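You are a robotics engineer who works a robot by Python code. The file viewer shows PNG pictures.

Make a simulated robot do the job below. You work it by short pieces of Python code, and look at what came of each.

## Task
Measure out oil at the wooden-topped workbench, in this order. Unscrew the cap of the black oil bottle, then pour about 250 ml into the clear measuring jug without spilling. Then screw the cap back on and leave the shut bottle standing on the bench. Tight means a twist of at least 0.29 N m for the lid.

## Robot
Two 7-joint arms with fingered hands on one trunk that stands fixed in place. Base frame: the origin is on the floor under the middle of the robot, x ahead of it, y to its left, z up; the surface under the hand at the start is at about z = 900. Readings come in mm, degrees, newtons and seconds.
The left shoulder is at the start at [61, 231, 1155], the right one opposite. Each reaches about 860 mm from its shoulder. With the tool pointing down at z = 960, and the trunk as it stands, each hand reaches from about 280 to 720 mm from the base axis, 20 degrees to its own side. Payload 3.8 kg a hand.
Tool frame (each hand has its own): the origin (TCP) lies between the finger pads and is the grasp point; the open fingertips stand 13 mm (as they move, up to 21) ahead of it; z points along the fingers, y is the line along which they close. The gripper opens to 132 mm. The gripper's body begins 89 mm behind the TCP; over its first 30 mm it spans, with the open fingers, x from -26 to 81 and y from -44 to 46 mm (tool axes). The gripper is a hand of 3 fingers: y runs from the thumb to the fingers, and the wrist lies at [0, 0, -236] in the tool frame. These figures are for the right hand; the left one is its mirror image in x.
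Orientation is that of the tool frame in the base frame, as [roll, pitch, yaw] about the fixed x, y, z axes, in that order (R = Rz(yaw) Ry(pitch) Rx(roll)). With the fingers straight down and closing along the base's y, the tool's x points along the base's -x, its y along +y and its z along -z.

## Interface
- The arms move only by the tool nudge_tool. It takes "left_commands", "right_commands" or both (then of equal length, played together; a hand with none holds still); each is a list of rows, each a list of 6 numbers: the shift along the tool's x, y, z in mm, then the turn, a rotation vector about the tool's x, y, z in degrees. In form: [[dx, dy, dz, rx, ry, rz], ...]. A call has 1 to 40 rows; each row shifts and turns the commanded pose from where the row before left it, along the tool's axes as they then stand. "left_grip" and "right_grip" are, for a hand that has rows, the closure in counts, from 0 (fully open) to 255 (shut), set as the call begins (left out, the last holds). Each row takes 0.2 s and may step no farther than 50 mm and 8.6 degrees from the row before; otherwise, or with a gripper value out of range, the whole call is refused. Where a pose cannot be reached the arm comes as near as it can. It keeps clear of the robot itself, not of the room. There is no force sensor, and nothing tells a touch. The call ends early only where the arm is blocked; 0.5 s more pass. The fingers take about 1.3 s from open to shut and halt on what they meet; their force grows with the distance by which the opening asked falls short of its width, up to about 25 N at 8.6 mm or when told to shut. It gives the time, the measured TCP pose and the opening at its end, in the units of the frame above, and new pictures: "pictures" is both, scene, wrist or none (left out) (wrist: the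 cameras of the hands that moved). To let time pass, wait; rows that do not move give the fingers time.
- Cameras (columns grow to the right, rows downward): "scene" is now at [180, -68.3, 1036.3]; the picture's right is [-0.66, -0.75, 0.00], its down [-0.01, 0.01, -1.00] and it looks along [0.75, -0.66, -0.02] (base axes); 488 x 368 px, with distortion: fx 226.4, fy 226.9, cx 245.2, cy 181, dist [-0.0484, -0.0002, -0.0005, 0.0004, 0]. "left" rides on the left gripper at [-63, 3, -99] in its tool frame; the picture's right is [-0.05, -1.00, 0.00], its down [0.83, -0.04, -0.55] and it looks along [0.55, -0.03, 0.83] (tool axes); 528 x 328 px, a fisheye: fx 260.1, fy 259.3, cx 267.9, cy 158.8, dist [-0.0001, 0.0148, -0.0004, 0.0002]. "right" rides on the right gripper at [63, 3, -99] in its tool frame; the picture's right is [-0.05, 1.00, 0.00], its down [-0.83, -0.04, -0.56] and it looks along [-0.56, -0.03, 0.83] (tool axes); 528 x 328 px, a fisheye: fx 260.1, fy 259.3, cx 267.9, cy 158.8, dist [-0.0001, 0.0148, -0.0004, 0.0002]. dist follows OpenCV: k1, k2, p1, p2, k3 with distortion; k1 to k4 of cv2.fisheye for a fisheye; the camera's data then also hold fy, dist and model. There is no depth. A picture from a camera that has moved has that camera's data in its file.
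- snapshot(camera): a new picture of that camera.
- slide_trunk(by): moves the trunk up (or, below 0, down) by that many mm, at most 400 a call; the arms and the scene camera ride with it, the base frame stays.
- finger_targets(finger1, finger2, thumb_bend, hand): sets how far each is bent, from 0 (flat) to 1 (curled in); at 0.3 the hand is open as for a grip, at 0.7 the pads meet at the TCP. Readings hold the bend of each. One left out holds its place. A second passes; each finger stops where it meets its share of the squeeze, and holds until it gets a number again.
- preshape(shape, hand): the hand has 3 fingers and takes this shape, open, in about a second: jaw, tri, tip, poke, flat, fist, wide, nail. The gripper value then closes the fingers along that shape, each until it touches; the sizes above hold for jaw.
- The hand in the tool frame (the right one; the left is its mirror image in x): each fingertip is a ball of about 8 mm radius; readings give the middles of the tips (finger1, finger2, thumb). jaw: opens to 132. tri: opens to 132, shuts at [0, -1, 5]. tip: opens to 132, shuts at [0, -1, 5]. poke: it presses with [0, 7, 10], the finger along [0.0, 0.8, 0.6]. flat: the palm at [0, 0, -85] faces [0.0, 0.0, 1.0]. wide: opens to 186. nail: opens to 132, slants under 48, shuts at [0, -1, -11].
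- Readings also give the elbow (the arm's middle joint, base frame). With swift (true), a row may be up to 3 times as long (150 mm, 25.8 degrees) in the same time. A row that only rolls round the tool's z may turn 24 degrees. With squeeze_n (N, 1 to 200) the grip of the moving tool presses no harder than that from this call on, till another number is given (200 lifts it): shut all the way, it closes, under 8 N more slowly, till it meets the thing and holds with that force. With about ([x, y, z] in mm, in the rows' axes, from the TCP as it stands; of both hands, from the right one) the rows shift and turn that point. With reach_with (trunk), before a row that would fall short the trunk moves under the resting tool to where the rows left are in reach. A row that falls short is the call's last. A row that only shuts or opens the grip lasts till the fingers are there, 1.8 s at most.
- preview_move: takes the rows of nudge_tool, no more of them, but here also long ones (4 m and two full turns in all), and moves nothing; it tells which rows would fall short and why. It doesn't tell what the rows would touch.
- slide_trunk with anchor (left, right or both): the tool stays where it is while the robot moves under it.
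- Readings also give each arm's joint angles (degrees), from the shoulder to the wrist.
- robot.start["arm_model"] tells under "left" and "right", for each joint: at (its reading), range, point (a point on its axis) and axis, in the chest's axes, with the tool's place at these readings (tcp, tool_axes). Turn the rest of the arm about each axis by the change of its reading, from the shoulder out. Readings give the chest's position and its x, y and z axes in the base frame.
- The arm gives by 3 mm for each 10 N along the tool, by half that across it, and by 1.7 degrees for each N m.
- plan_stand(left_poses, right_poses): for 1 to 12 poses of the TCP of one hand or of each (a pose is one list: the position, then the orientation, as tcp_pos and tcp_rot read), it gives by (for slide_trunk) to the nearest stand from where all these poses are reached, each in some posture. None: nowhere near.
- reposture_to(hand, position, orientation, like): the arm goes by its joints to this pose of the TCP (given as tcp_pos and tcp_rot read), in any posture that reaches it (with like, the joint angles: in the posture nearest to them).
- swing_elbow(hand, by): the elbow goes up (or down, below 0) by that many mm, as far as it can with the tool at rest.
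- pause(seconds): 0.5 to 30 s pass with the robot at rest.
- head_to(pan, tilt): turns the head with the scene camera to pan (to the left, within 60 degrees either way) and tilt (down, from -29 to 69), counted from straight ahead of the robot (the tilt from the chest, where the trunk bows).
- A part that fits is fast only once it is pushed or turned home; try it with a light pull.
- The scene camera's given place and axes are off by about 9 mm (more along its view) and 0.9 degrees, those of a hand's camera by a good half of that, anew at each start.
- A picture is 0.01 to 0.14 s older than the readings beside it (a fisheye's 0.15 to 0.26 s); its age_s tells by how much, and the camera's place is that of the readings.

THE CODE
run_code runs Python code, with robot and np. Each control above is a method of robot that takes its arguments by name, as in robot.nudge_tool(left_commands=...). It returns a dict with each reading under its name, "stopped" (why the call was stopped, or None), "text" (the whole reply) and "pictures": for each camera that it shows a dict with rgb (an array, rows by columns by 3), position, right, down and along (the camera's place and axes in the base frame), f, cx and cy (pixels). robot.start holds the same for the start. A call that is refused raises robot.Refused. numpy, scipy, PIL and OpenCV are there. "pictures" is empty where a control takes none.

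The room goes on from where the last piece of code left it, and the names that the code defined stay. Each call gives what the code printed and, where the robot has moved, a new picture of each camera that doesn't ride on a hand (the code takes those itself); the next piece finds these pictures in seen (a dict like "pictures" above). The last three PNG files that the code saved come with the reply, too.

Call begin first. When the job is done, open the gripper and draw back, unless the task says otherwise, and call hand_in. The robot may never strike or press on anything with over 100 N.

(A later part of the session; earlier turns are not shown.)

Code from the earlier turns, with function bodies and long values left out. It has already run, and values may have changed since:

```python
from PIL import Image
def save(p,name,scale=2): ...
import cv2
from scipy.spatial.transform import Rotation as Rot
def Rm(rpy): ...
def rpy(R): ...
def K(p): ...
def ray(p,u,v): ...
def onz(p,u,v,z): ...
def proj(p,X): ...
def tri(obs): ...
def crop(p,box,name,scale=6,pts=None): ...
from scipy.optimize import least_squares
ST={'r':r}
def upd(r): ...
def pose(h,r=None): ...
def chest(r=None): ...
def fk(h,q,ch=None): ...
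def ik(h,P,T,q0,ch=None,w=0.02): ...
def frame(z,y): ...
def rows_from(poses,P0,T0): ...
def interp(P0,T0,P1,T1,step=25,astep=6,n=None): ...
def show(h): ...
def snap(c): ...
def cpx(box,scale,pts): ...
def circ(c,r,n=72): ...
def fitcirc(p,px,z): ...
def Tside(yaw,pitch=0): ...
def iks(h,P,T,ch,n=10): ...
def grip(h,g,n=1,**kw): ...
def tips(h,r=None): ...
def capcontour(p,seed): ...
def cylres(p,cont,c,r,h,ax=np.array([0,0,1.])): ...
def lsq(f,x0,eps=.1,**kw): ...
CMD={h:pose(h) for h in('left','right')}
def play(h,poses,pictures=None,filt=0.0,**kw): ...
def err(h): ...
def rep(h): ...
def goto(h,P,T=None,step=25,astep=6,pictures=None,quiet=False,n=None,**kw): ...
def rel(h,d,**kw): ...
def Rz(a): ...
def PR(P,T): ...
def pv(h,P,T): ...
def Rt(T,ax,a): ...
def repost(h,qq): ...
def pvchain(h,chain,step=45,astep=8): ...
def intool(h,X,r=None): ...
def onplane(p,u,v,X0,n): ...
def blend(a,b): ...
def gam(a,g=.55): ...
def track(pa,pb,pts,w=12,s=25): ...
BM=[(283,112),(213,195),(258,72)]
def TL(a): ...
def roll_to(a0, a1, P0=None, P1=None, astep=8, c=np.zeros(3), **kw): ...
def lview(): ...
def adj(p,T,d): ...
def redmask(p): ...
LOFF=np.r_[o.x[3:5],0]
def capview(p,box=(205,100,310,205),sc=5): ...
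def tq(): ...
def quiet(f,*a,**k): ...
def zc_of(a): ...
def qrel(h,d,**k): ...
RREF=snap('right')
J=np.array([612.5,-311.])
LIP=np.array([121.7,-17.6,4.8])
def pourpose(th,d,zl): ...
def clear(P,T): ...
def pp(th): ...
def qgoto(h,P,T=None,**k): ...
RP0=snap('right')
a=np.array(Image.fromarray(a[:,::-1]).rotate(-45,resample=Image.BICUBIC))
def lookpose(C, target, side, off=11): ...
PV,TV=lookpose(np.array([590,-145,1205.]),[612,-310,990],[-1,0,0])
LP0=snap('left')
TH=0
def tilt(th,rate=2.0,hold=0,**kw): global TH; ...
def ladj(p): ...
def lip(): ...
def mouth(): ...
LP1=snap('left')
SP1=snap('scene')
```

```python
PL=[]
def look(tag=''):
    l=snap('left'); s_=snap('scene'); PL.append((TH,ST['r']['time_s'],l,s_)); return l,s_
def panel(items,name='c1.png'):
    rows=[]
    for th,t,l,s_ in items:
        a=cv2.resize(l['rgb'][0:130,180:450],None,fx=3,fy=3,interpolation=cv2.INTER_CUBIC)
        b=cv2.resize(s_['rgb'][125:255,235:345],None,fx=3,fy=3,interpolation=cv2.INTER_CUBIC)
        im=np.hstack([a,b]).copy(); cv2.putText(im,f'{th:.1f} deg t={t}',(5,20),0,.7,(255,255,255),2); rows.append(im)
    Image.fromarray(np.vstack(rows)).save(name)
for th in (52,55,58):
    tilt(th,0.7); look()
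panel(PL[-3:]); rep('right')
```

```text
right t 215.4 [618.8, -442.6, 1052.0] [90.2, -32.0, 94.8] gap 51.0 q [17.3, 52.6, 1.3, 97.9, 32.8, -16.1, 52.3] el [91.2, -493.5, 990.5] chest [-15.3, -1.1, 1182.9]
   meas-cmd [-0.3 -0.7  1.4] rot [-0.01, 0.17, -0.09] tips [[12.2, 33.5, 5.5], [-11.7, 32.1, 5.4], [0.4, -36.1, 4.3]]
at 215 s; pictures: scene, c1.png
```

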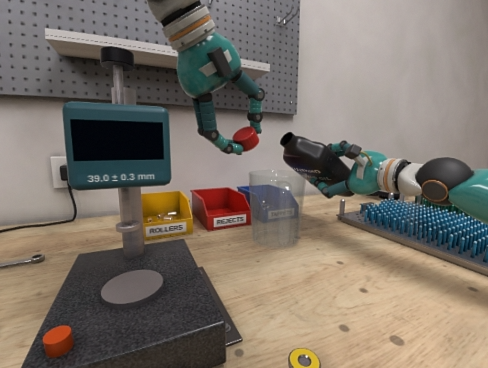

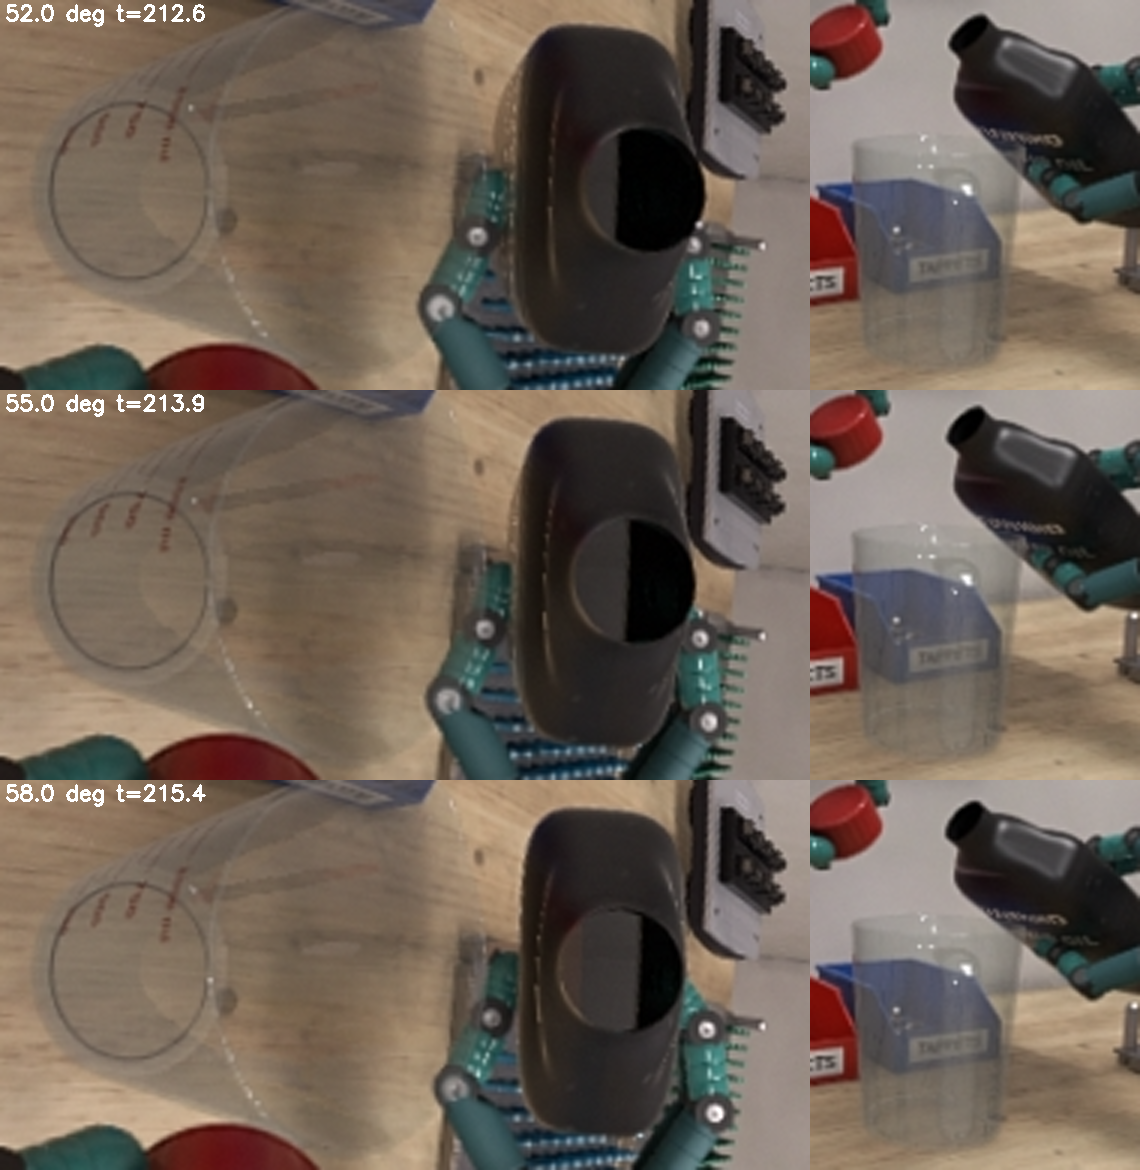

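```python
def chg(l0,l1):
    a=cv2.GaussianBlur(l0['rgb'].astype(np.float32),(0,0),1.2)[25:100,195:300]; b=cv2.GaussianBlur(l1['rgb'].astype(np.float32),(0,0),1.2)[25:100,195:300]
    ya=(a[...,0]-a[...,2])/a.sum(2); yb=(b[...,0]-b[...,2])/b.sum(2)
    return int((np.abs(yb-ya)>0.04).sum()),round(float(np.abs(yb-ya).max()),3)
LE=PL[-1][2]; SE=PL[-1][3]
for th in np.arange(59.5,70.1,1.5):
    tilt(float(th),0.5,hold=1); l,s_=look(); c=chg(LE,l); print(TH,c,ST['r']['time_s'])
    if c[0]>15: break
panel(PL[-3:]); rep('right')
```

```text
59.5 (0, 0.011) 216.2
61.0 (0, 0.012) 217.3
62.5 (0, 0.012) 218.2
64.0 (0, 0.017) 219.1
65.5 (0, 0.016) 220.0
67.0 (0, 0.011) 220.9
68.5 (0, 0.013) 221.8
70.0 (0, 0.012) 222.8
right t 222.8 [619.8, -449.2, 1062.2] [90.1, -20.1, 95.0] gap 51.0 q [17.6, 56.7, -0.5, 97.7, 29.6, -15.1, 47.8] el [90.9, -505.2, 1010.7] chest [-15.3, -1.1, 1182.9]
   meas-cmd [0.  0.1 0.3] rot [0.09, 0.1, 0.03] tips [[12.0, 33.3, 5.2], [-11.7, 32.1, 5.4], [0.4, -36.1, 4.3]]
at 223 s; pictures: scene, c1.png
```

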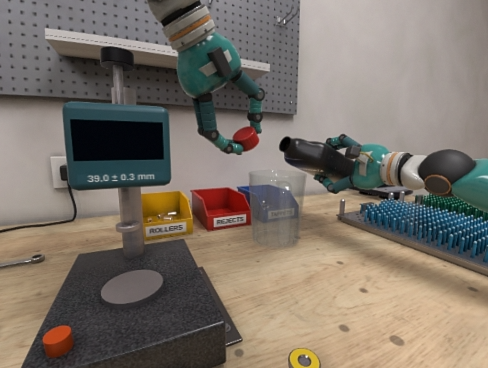

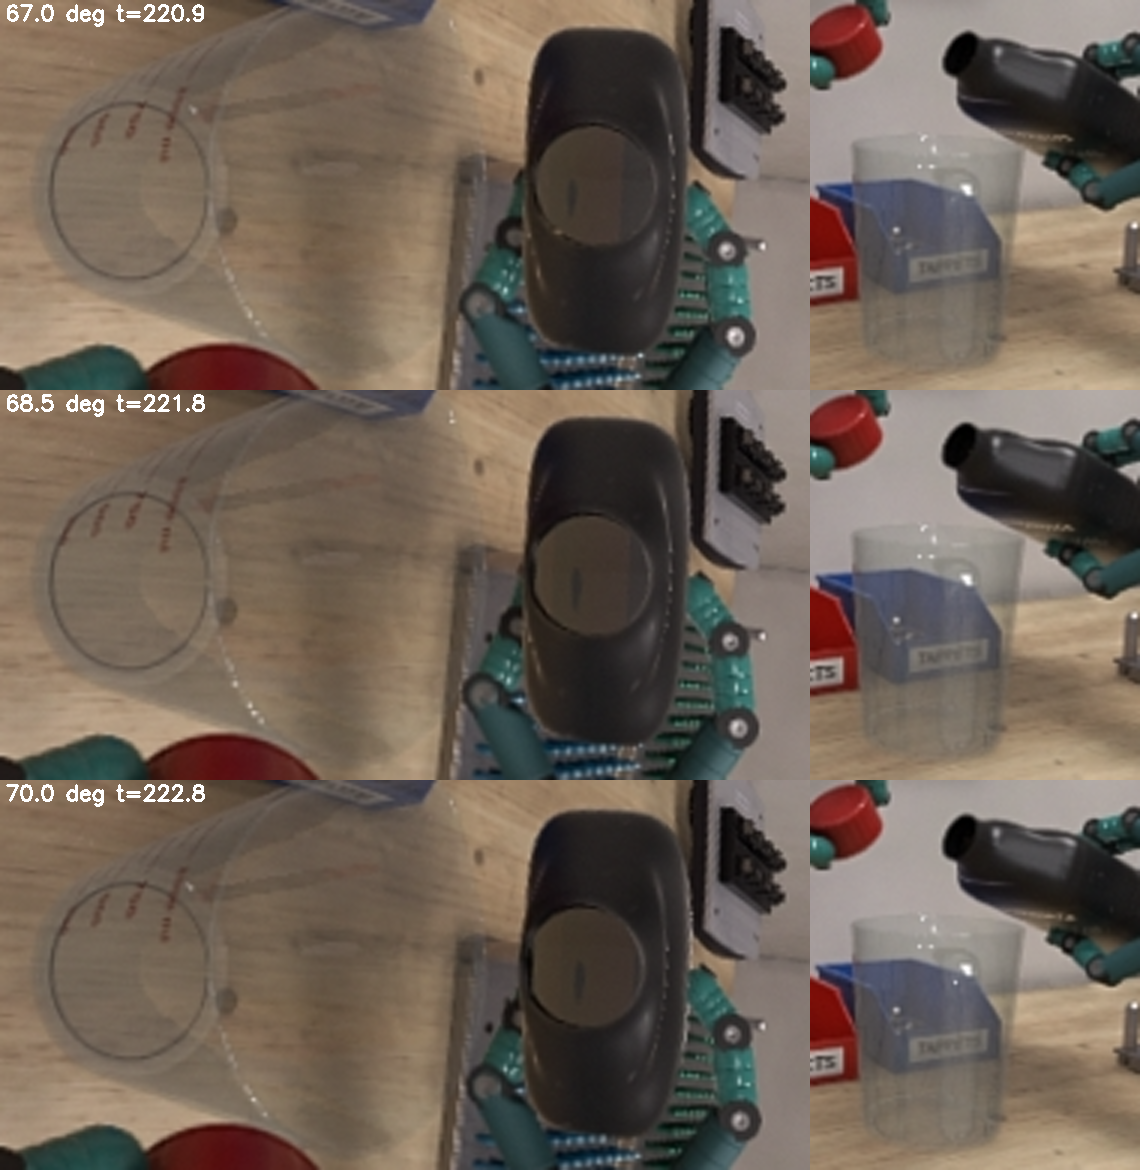

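```python
LE=PL[-1][2]; SE=PL[-1][3]
for th in np.arange(71,80.1,1):
    tilt(float(th),0.4,hold=1); l,s_=look(); c=chg(LE,l); print(TH,c,ST['r']['time_s'])
    if c[0]>10: break
panel(PL[-3:]); rep('right')
```

```text
71.0 (0, 0.013) 223.9
72.0 (0, 0.016) 224.8
73.0 (0, 0.015) 226.0
74.0 (0, 0.01) 226.9
75.0 (0, 0.013) 227.8
76.0 (0, 0.015) 228.9
77.0 (0, 0.009) 229.8
78.0 (0, 0.015) 230.8
79.0 (0, 0.011) 231.7
80.0 (0, 0.01) 233.0
right t 233.0 [620.2, -451.6, 1075.1] [90.3, -10.2, 94.7] gap 51.2 q [18.1, 59.7, -1.8, 98.2, 26.4, -15.4, 44.1] el [93.5, -513.8, 1025.4] chest [-15.3, -1.0, 1182.9]
   meas-cmd [0.2 0.2 1.9] rot [0.17, 0.31, -0.25] tips [[12.0, 32.7, 5.4], [-11.7, 32.1, 5.4], [0.4, -36.1, 4.3]]
at 233 s; pictures: scene, c1.png
```

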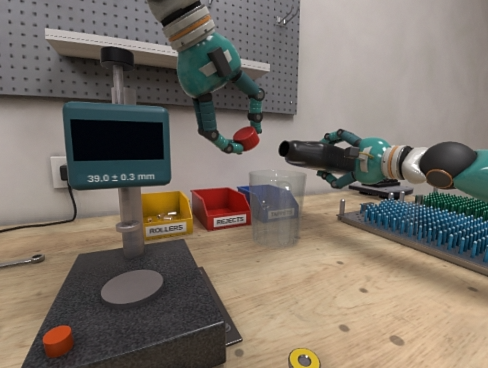

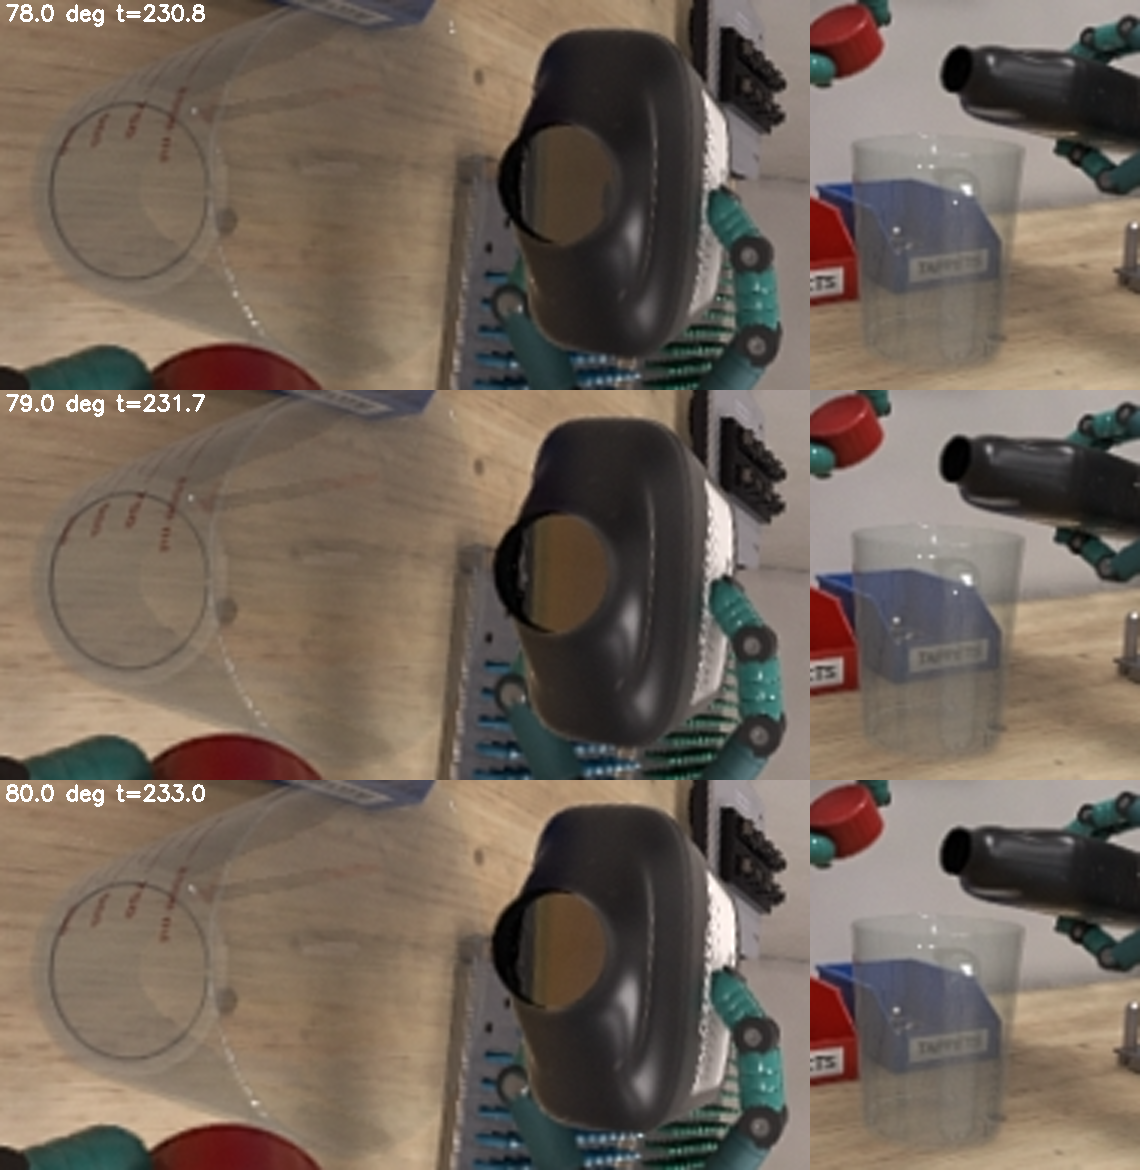

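```python
for th in np.arange(80.75,86.1,.75):
    tilt(float(th),0.4,hold=2); l,s_=look(); c=chg(LE,l); print(TH,c,ST['r']['time_s'])
    if c[0]>10: break
panel(PL[-3:]); rep('right')
```

```text
80.75 (0, 0.008) 238.2
81.5 (0, 0.012) 239.6
82.25 (0, 0.016) 240.9
83.0 (0, 0.009) 242.2
83.75 (0, 0.009) 243.5
84.5 (0, 0.009) 244.9
85.25 (0, 0.011) 246.2
86.0 (0, 0.013) 247.5
right t 247.5 [619.0, -452.3, 1084.5] [90.2, -4.3, 95.2] gap 51.1 q [18.5, 62.2, -2.8, 98.5, 25.2, -15.0, 42.0] el [93.1, -519.5, 1037.2] chest [-15.3, -1.1, 1182.9]
   meas-cmd [-1.  -0.8  2. ] rot [0.28, 0.23, 0.21] tips [[12.0, 32.7, 5.4], [-11.7, 32.1, 5.4], [0.4, -36.1, 4.3]]
at 248 s; pictures: scene, c1.png
```

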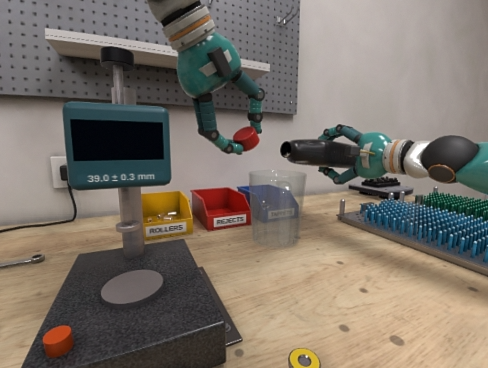

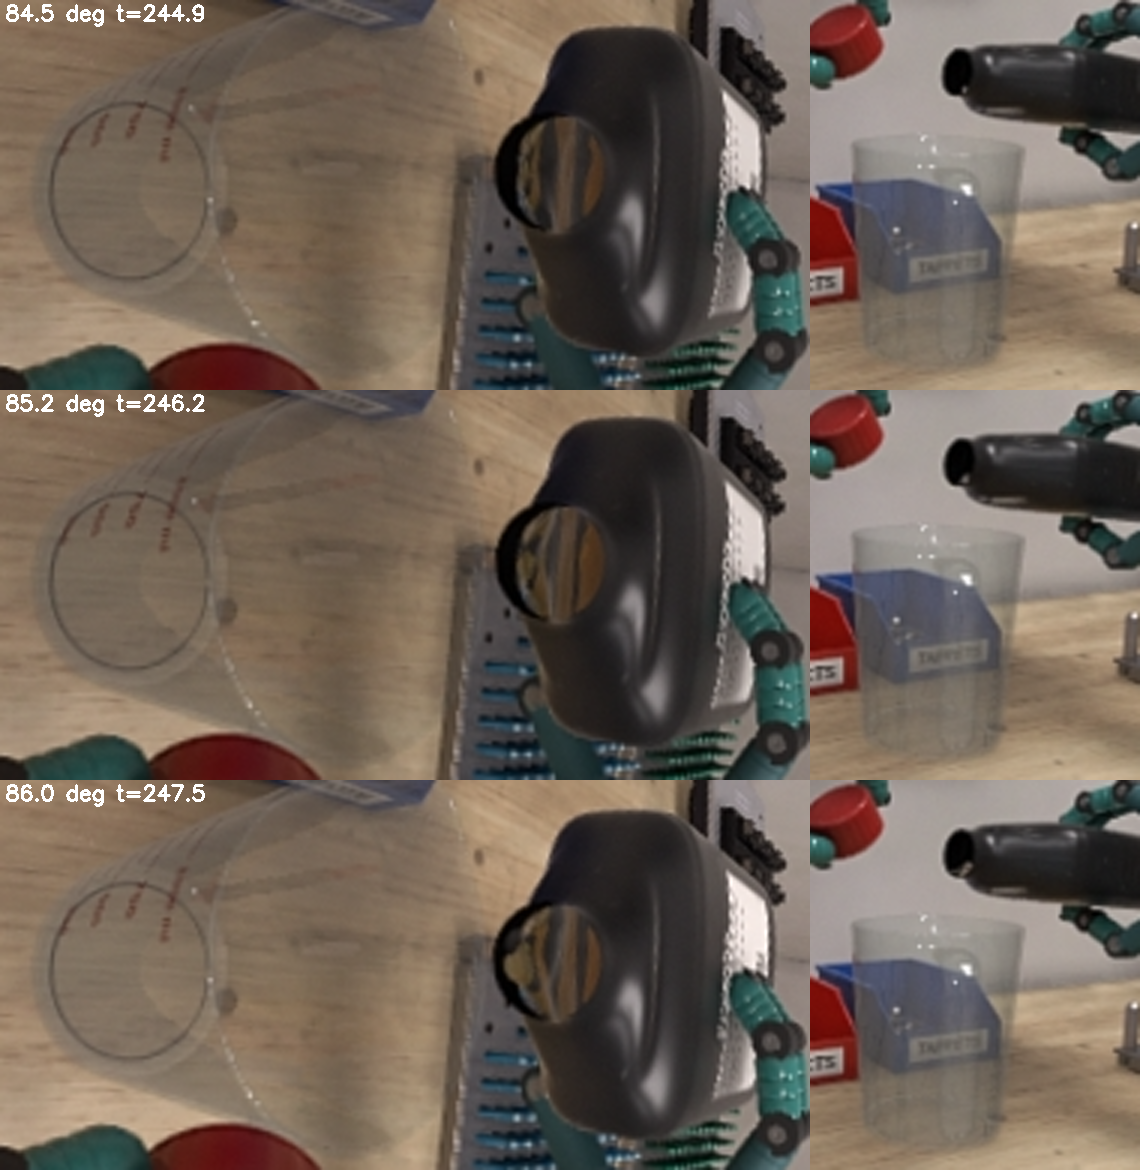

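```python
for th in np.arange(86.5,90.1,.5):
    tilt(float(th),0.25,hold=2); l,s_=look(); c=chg(LE,l); print(TH,c,ST['r']['time_s'])
    if c[0]>10: break
panel(PL[-3:]); rep('right'); print(track(RREF,snap('right'),BM[:2]))
```

```text
86.5 (0, 0.015) 252.6
87.0 (0, 0.017) 254.1
87.5 (0, 0.028) 255.5
88.0 (135, 0.064) 256.8
right t 256.8 [619.2, -451.7, 1086.4] [89.9, -1.9, 95.2] gap 51.1 q [18.5, 62.5, -2.9, 98.9, 24.1, -15.2, 41.0] el [93.7, -524.6, 1040.7] chest [-15.3, -1.1, 1182.9]
   meas-cmd [-0.7 -0.6  0.9] rot [-0.09, -0.11, 0.2] tips [[12.0, 32.7, 5.4], [-11.7, 32.1, 5.4], [0.4, -36.1, 4.3]]
[(5.2, 23.3, 0.96), (7.8, -0.5, 0.85)]
at 258 s; pictures: scene, c1.png
```

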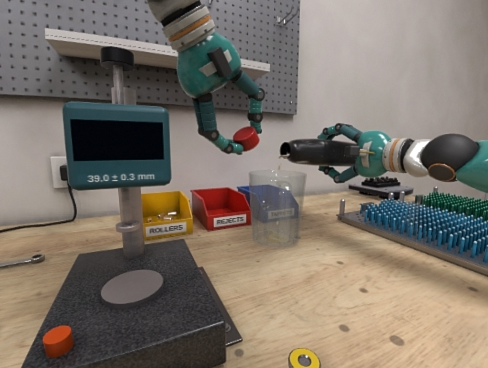

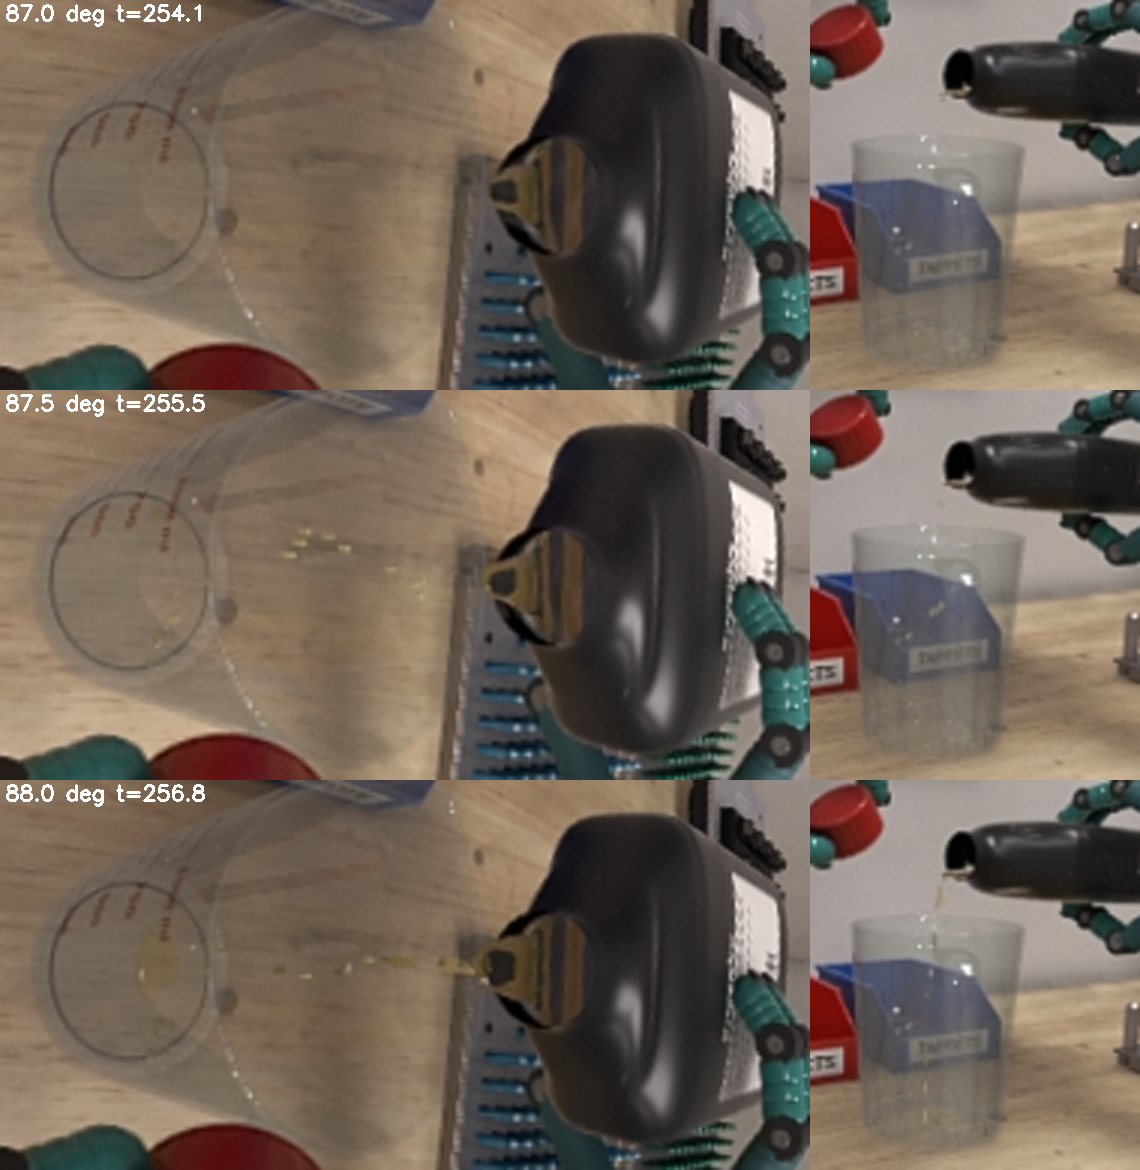

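```python
for th in (88.5,89,89.5,90):
    tilt(float(th),0.25,hold=2); l,s_=look(); print(TH,chg(LE,l),ST['r']['time_s'])
RP2=snap('right')
panel(PL[-3:]); rep('right'); print(track(RREF,RP2,BM[:2]))
save(gam(np.vstack([RREF['rgb'],RP2['rgb']])),'r.png',2)
```

```text
88.5 (3204, 0.1) 262.8
89.0 (3405, 0.119) 264.2
89.5 (3517, 0.153) 265.6
90.0 (3611, 0.174) 267.0
right t 267.0 [620.5, -450.4, 1091.4] [90.0, -0.2, 95.1] gap 51.1 q [18.9, 63.3, -3.2, 99.1, 23.8, -15.6, 40.5] el [89.9, -524.7, 1043.1] chest [-15.3, -1.0, 1182.9]
   meas-cmd [0.6 0.2 2.8] rot [0.2, 0.02, 0.1] tips [[12.0, 32.7, 5.4], [-11.7, 32.1, 5.4], [0.4, -36.1, 4.3]]
[(5.2, 23.2, 0.96), (6.4, 13.4, 0.86)]
at 268 s; pictures: scene, c1.png, r.png
```

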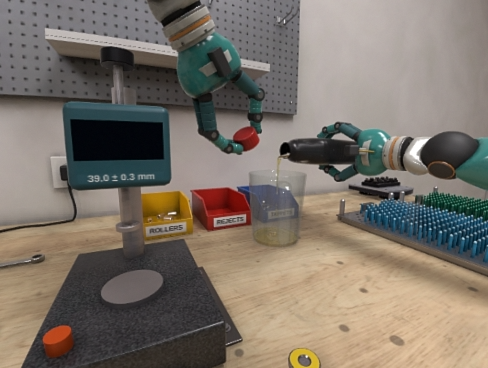

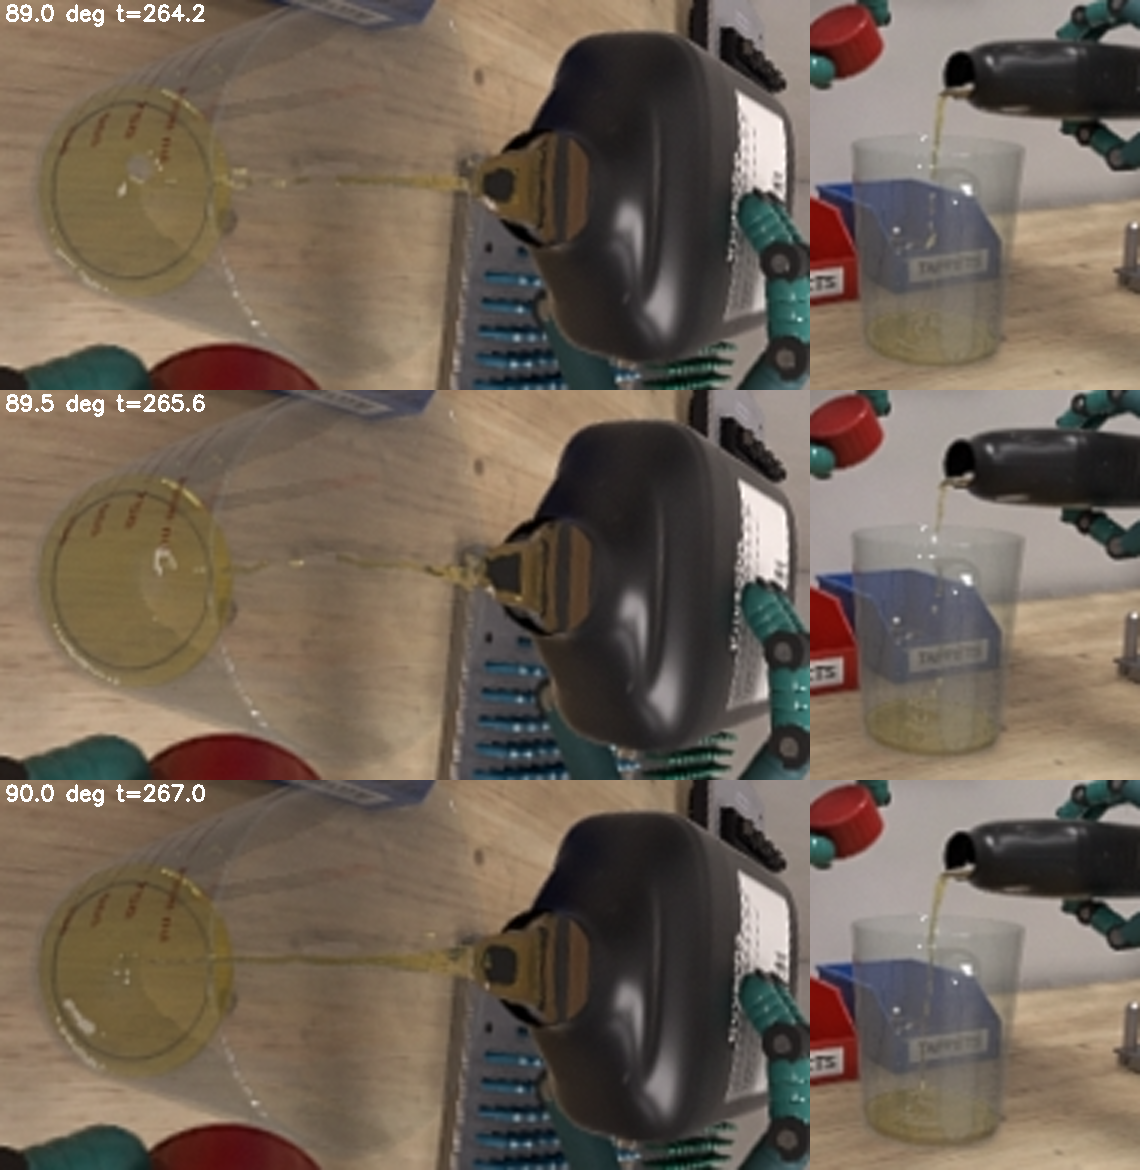

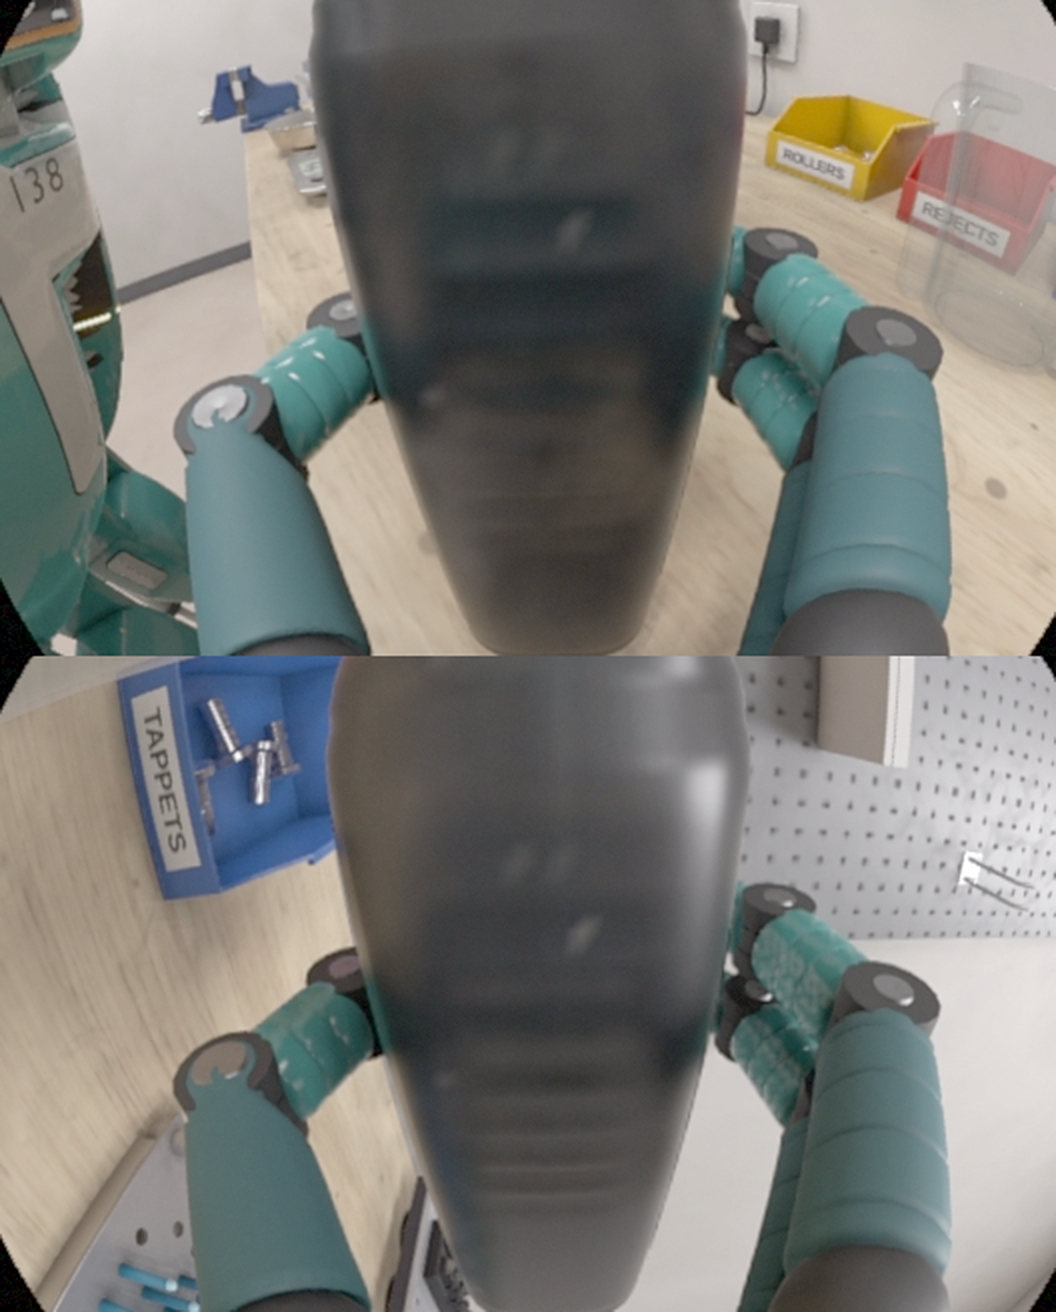

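```python
LC=ladj(LP0)
b=(180,0,360,130)
ring=cpx(b,7,[(120,445),(300,240),(485,440),(300,653),(170,300),(435,298),(435,592),(168,592)])
ZB=899
rg,e=fitcirc(LC,ring,ZB); print('ring',rg,e)
outer=cpx(b,7,[(75,450),(105,310),(110,570),(300,690),(450,640),(530,450)])
print('outer',fitcirc(LC,outer,ZB))
rim=cpx(b,7,[(500,440),(520,230),(600,70),(550,680),(610,770),(1135,410),(1110,250),(1080,680)])
for z in (1040,1046,1052): print('rim',z,fitcirc(LC,rim,z))
JC=rg[:2]
def rin(z): return 48.0+(z-ZB)*(58.0-48.0)/147
def onwall(p,u,v,c,near=True,dr=0):
    d=ray(p,u,v); ts=np.arange(100,700,.1); X=p['position']+np.outer(ts,d); f=np.linalg.norm(X[:,:2]-c,axis=1)-rin(X[:,2])-dr
    i=np.where(f[:-1]*f[1:]<0)[0]; return X[i[0] if near else i[-1]] if len(i) else None
for u,v in cpx(b,7,[(153,328),(232,303),(314,283),(408,255)]): print(onwall(LC,u,v,JC,dr=1.5))
def yel(p):
    a=p['rgb'].astype(np.float32); return cv2.GaussianBlur((a[...,1]-a[...,2])/a.sum(2),(0,0),.7)
def level(l,dbg=False):
    Y=yel(l)-yel(LE); zs=np.arange(ZB,960,.25); t=np.radians(np.arange(-150,-29,3.))
    from scipy.ndimage import map_coordinates
    out=[]
    for tt in t:
        X=np.stack([JC[0]+rin(zs)*np.cos(tt),JC[1]+rin(zs)*np.sin(tt),zs],1); q=proj(LC,X)
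        out.append(map_coordinates(Y,[q[:,1],q[:,0]],order=1))
    m=np.median(out,0); g=np.gradient(cv2.GaussianBlur(m[None].astype(np.float32),(0,0),4)[0]); 
    i=np.argmin(g); 
    return zs[i],m
def vol(z,z0=ZB+1):
    zz=np.linspace(z0,z,50); return np.trapezoid(np.pi*rin(zz)**2,zz)/1000
for th,t,l,s_ in PL[-4:]:
    z,m=level(l); print(th,t,z,round(vol(z)))
l,s_=look(); z,m=level(l); print(z,vol(z))
```

```text
ring [ 612.3 -318.5   40.4] 0.5988421402758561
outer (array([ 614.1, -319.9,   50. ]), np.float64(1.0374711326754493))
rim 1040 (array([ 613.1, -322.5,   60. ]), np.float64(1.3013072858969537))
rim 1046 (array([ 612.5, -316.3,   57.9]), np.float64(1.2552490844662145))
rim 1052 (array([ 611.8, -310. ,   55.8]), np.float64(1.2091908824018276))
[ 628.9 -269.4  932.6]
[ 629.4 -267.2  965.5]
[ 629.  -265.1  993.9]
[ 629.6 -263.4 1019.8]
88.5 262.8 905.5 40
89.0 264.2 905.0 37
89.5 265.6 907.5 55
90.0 267.0 908.25 61
910.75 79.22484778807417
at 272 s; pictures: none, as the robot has not moved
```

```python
HIST=[]
def meas():
    l,s_=look(); z,m=level(l); v=vol(z); HIST.append((ST['r']['time_s'],TH,v)); print('t',ST['r']['time_s'],'th',TH,'z',z,'ml',round(v)); return v
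v=79
for i in range(30):
    rate=(HIST[-1][2]-HIST[-3][2])/(HIST[-1][0]-HIST[-3][0]) if len(HIST)>2 else 0
    tilt(TH+(0.5 if rate<11 else 0.0),0.25,hold=2 if rate<11 else 3); v=meas()
    if v>195 or TH>=99: break
TH_LAST=TH
tilt(TH-6,1.5,hold=2); meas()
upd(robot.pause(seconds=2)); meas()
panel([PL[-4],PL[-3],PL[-1]]); rep('right'); print(track(RREF,snap('right'),BM[:1],s=40))
```

```text
t 276.4 th 90.5 z 912.75 ml 94
t 277.7 th 91.0 z 914.0 ml 104
t 278.9 th 91.5 z 915.0 ml 111
t 280.2 th 92.0 z 916.5 ml 123
t 281.5 th 92.5 z 918.5 ml 138
t 282.8 th 93.0 z 919.25 ml 144
t 284.0 th 93.5 z 922.0 ml 165
t 285.3 th 94.0 z 925.5 ml 192
t 286.6 th 94.0 z 926.0 ml 196
t 288.3 th 88.0 z 927.5 ml 207
t 290.7 th 88.0 z 929.25 ml 221
right t 290.7 [618.5, -449.7, 1086.9] [90.2, -1.9, 95.1] gap 51.1 q [18.7, 62.7, -3.0, 99.0, 24.5, -15.6, 40.9] el [93.8, -520.9, 1042.7] chest [-15.5, -1.0, 1182.9]
   meas-cmd [-1.4  1.4  1.4] rot [-0.12, 0.19, 0.11] tips [[12.0, 32.7, 5.4], [-11.7, 32.1, 5.4], [0.4, -36.1, 4.3]]
[(5.6, 22.8, 0.96)]
at 291 s; pictures: scene, c1.png
```

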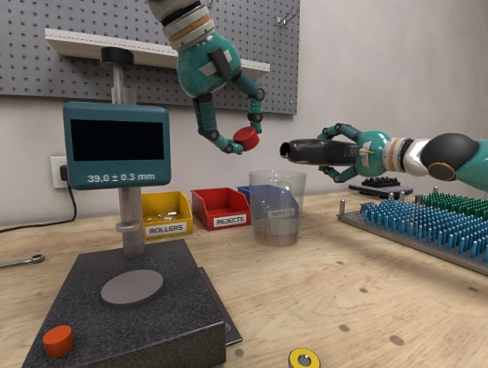

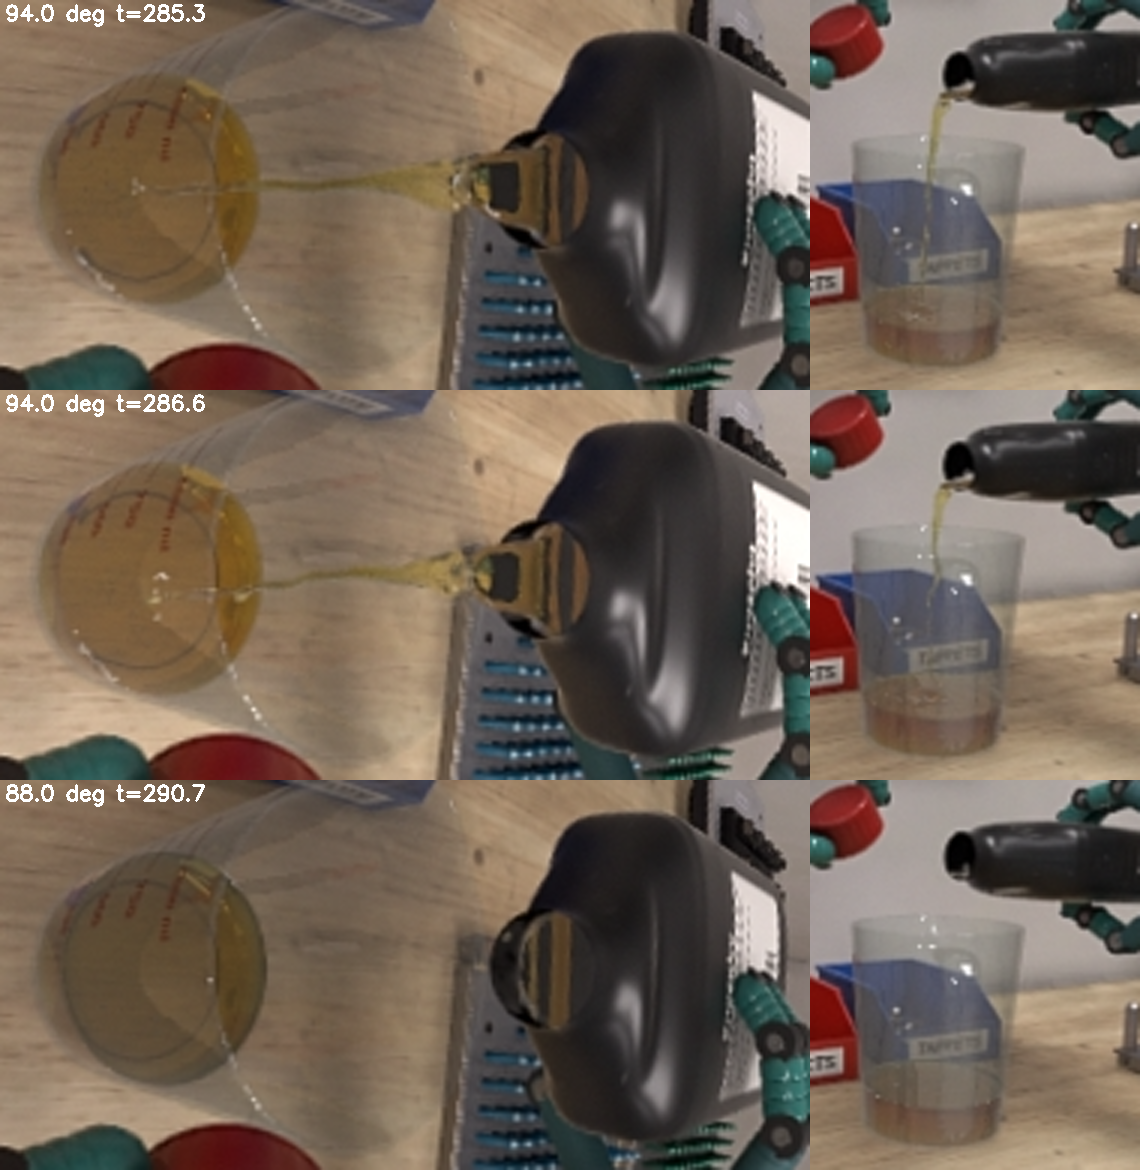

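```python
l,s_=look()
def enh(p,box,sc,gain=2.0):
    a=p['rgb'][box[1]:box[3],box[0]:box[2]].astype(np.float32); m=a.mean((0,1)); a=np.clip((a-m)*gain+135,0,255).astype(np.uint8)
    return cv2.resize(a,None,fx=sc,fy=sc,interpolation=cv2.INTER_CUBIC)
box=(185,15,280,110)
A=enh(LE,box,8,2.5); B=enh(l,box,8,2.5)
for z,col in ((928,(0,255,0)),(932.6,(255,0,0))):
    for q in proj(LC,circ(np.r_[JC,z],rin(z),24)): cv2.circle(B,(int((q[0]+.5-box[0])*8),int((q[1]+.5-box[1])*8)),2,col,-1)
Image.fromarray(np.hstack([A,B])).save('c1.png')
Image.fromarray(np.hstack([enh(SE,(240,160,315,255),10,2),enh(s_,(240,160,315,255),10,2)])).save('c2.png')
```

```text
at 291 s; pictures: c1.png, c2.png
```

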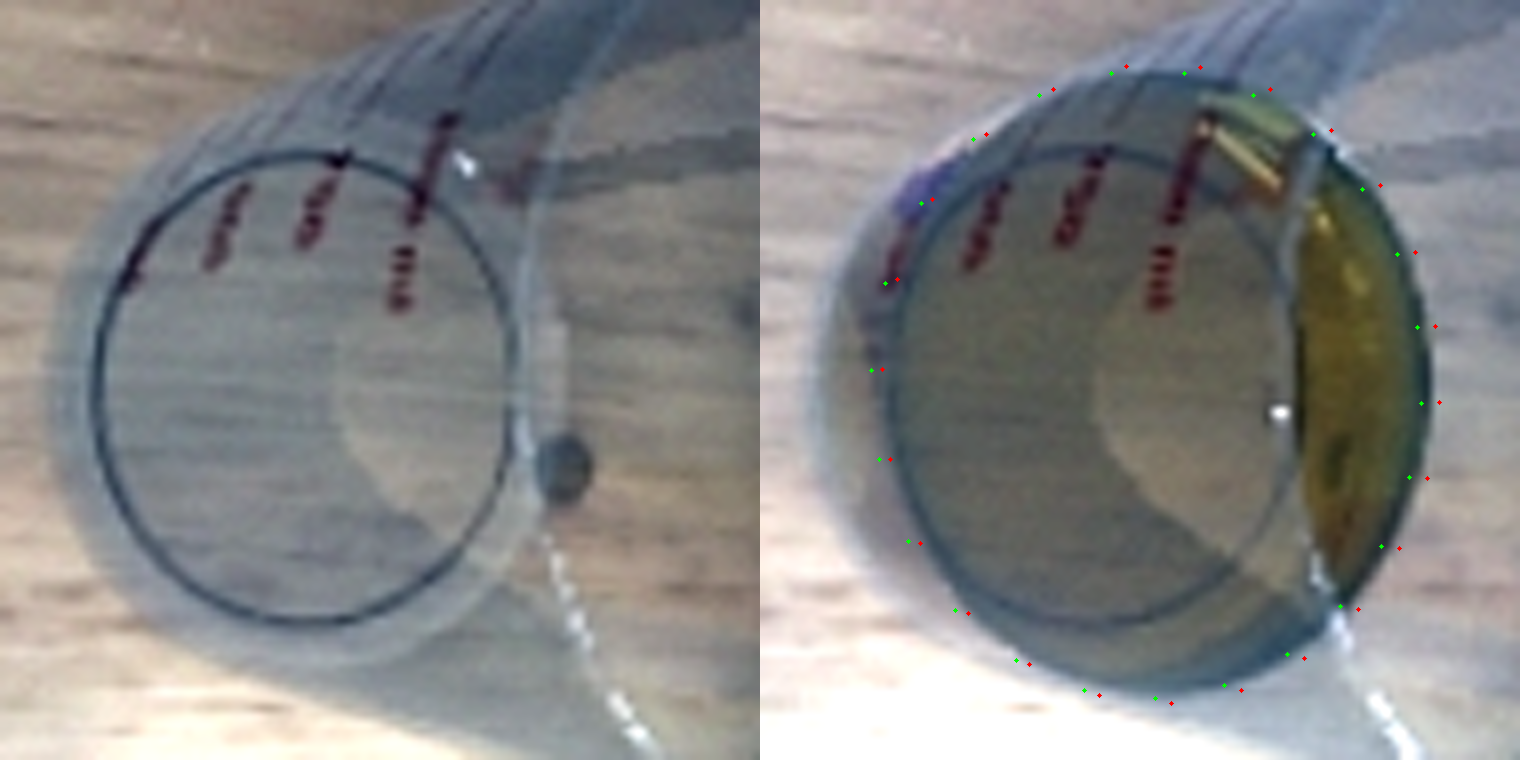

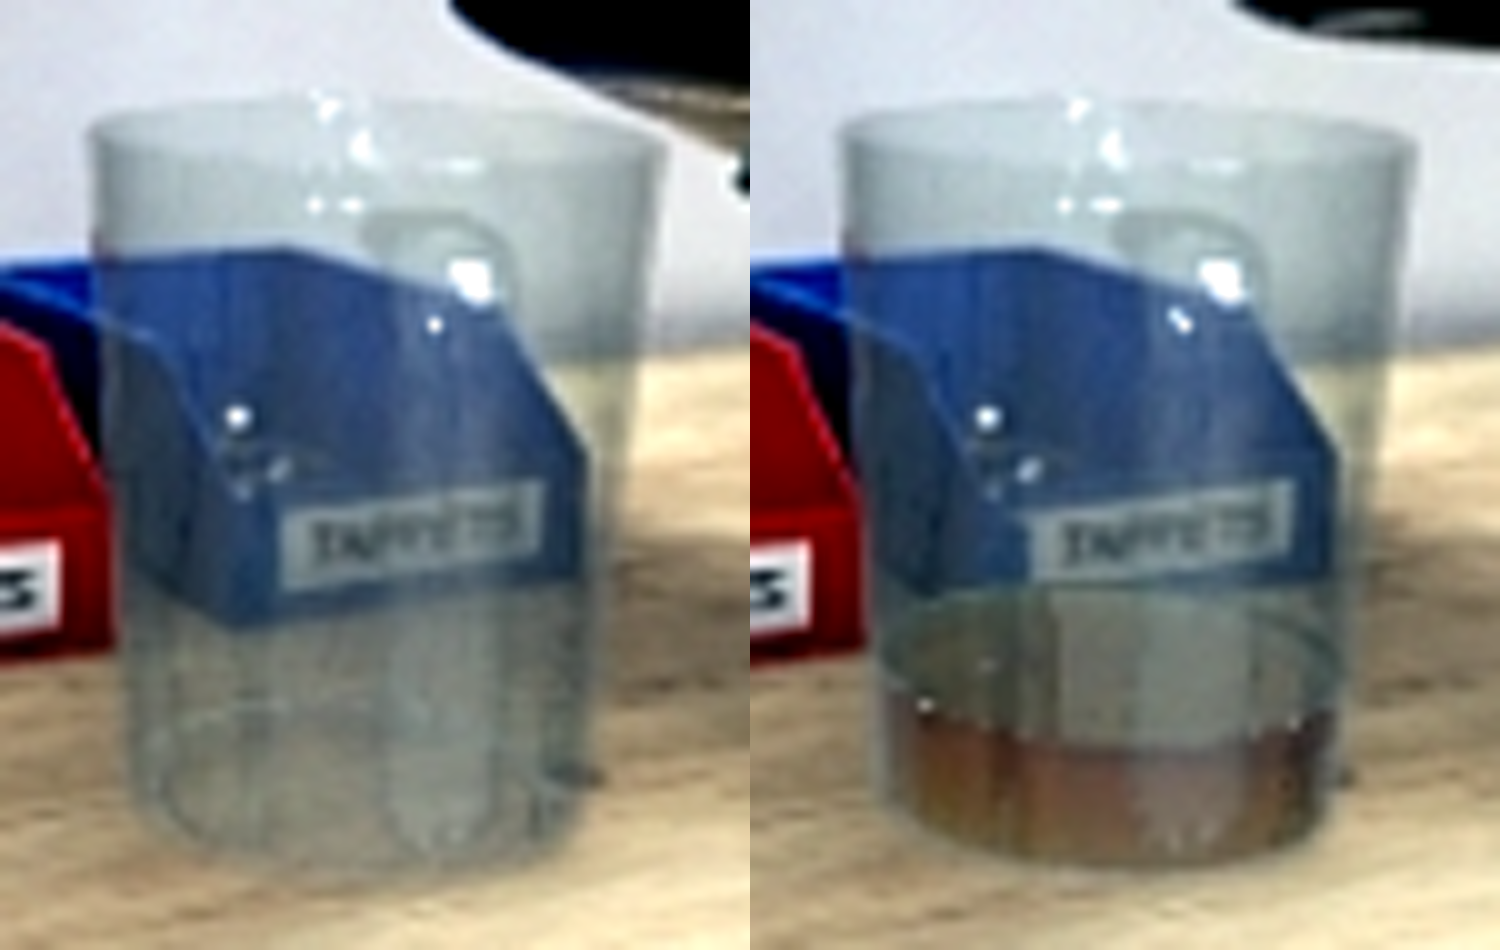

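```python
def avg(c,n=4):
    ps=[snap(c) for _ in range(n)]; p=dict(ps[-1]); p['rgb']=np.mean([q['rgb'] for q in ps],0).round().astype(np.uint8); return p
box=(185,15,280,110)
edge=cpx(box,8,[(1432-760,370),(1415-760,255),(1380-760,185),(1425-760,470),(1390-760,550),(1170-760,72),(1160-760,692),(1040-760,665),(960-760,595),(1060-760,95),(888-760,420),(1260-760,670)])
o=least_squares(lambda a:np.array([np.linalg.norm(onz(LC,u,v,a[0])[:2]-JC)-a[1] for u,v in edge]),[930,50]); print('left: level, radius',o.x,np.abs(o.fun).max())
# scene: jug centre from rim and base, then the oil's near and far edges
bs=(240,160,315,255)
rimp=cpx(bs,10,[(88,132),(668,150),(370,168),(370,97)]); basep=cpx(bs,10,[(126,795),(590,805),(360,874)])
def f(a):
    return np.r_[[np.linalg.norm(onz(s_,u,v,a[2])[:2]-a[:2])-59.5 for u,v in rimp[:2]],[0.2*(np.linalg.norm(onz(s_,u,v,a[2])[:2]-a[:2])-59.5) for u,v in rimp[2:]],[np.linalg.norm(onz(s_,u,v,a[3])[:2]-a[:2])-50 for u,v in basep],(a[2]-a[3]-147)*.3]
def dist_to(p,px,X):
    q=proj(p,X); return np.array([np.min(np.linalg.norm(q-np.array(x),axis=1)) for x in px])
def ext(p,c,r):
    q=proj(p,circ(c,r,720)); return q[:,0].min(),q[:,0].max(),q[:,1].min(),q[:,1].max()
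def f(a):
    e1=ext(s_,np.r_[a[:2],a[2]],59.5); e2=ext(s_,np.r_[a[:2],a[3]],50)
    return np.array([e1[0]-rimp[0][0],e1[1]-rimp[1][0],e1[3]-rimp[2][1],e1[2]-rimp[3][1],e2[0]-basep[0][0],e2[1]-basep[1][0],e2[3]-basep[2][1]])
o=least_squares(f,[612,-311,1048,900]); print('scene jug',o.x,o.fun); SJ=o.x
oil=cpx(bs,10,[(360,757),(360,580)])
for z in np.arange(926,940,1.): 
    e=ext(s_,np.r_[SJ[:2],z],50.2); print(z,round(z-SJ[3],1),round(e[3]-oil[0][1],2),round(e[2]-oil[1][1],2))
```

```text
left: level, radius [932.5  49.2] 1.1160944382394788
scene jug [ 601.3 -301.2 1051.8  910.8] [-0.2 -0.2 -0.5  0.6  0.2  0.3  0. ]
926.0 15.2 4.37 5.4
927.0 16.2 3.88 5.0
928.0 17.2 3.4 4.59
929.0 18.2 2.91 4.19
930.0 19.2 2.42 3.78
931.0 20.2 1.93 3.38
932.0 21.2 1.44 2.97
933.0 22.2 0.95 2.57
934.0 23.2 0.46 2.16
935.0 24.2 -0.03 1.76
936.0 25.2 -0.52 1.35
937.0 26.2 -1.01 0.94
938.0 27.2 -1.51 0.54
939.0 28.2 -2.0 0.13
at 291 s; pictures: none, as the robot has not moved
```

```python
tilt(45,2.5); upd(robot.pause(seconds=2))
P45,T45=pp(45)
qgoto('right',P45+[-20,-15,0],T45,step=8)
qgoto('right',P45+[-110,-25,0],T45,step=12)
T45b=Rt(Tside(0),'z',-45)
qgoto('right',[505,-470,1008],T45b,step=10,astep=2); rep('right')
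RV1=avg('right'); save(RV1,'r.png',2); print(track(RREF,RV1,BM[:1],s=40))
```

```text
right t 301.6 [506.6, -468.6, 1008.4] [90.2, -45.0, 89.7] gap 51.1 q [-4.3, 41.9, 16.0, 113.5, 33.2, -17.1, 57.0] el [-23.4, -464.5, 945.8] chest [-16.7, -0.4, 1182.6]
   meas-cmd [1.6 1.4 0.4] rot [0.0, 0.14, -0.16] tips [[12.0, 32.7, 5.4], [-11.7, 32.1, 5.4], [0.4, -36.1, 4.3]]
[(6.2, 24.2, 0.98)]
at 302 s; pictures: scene, r.png
```

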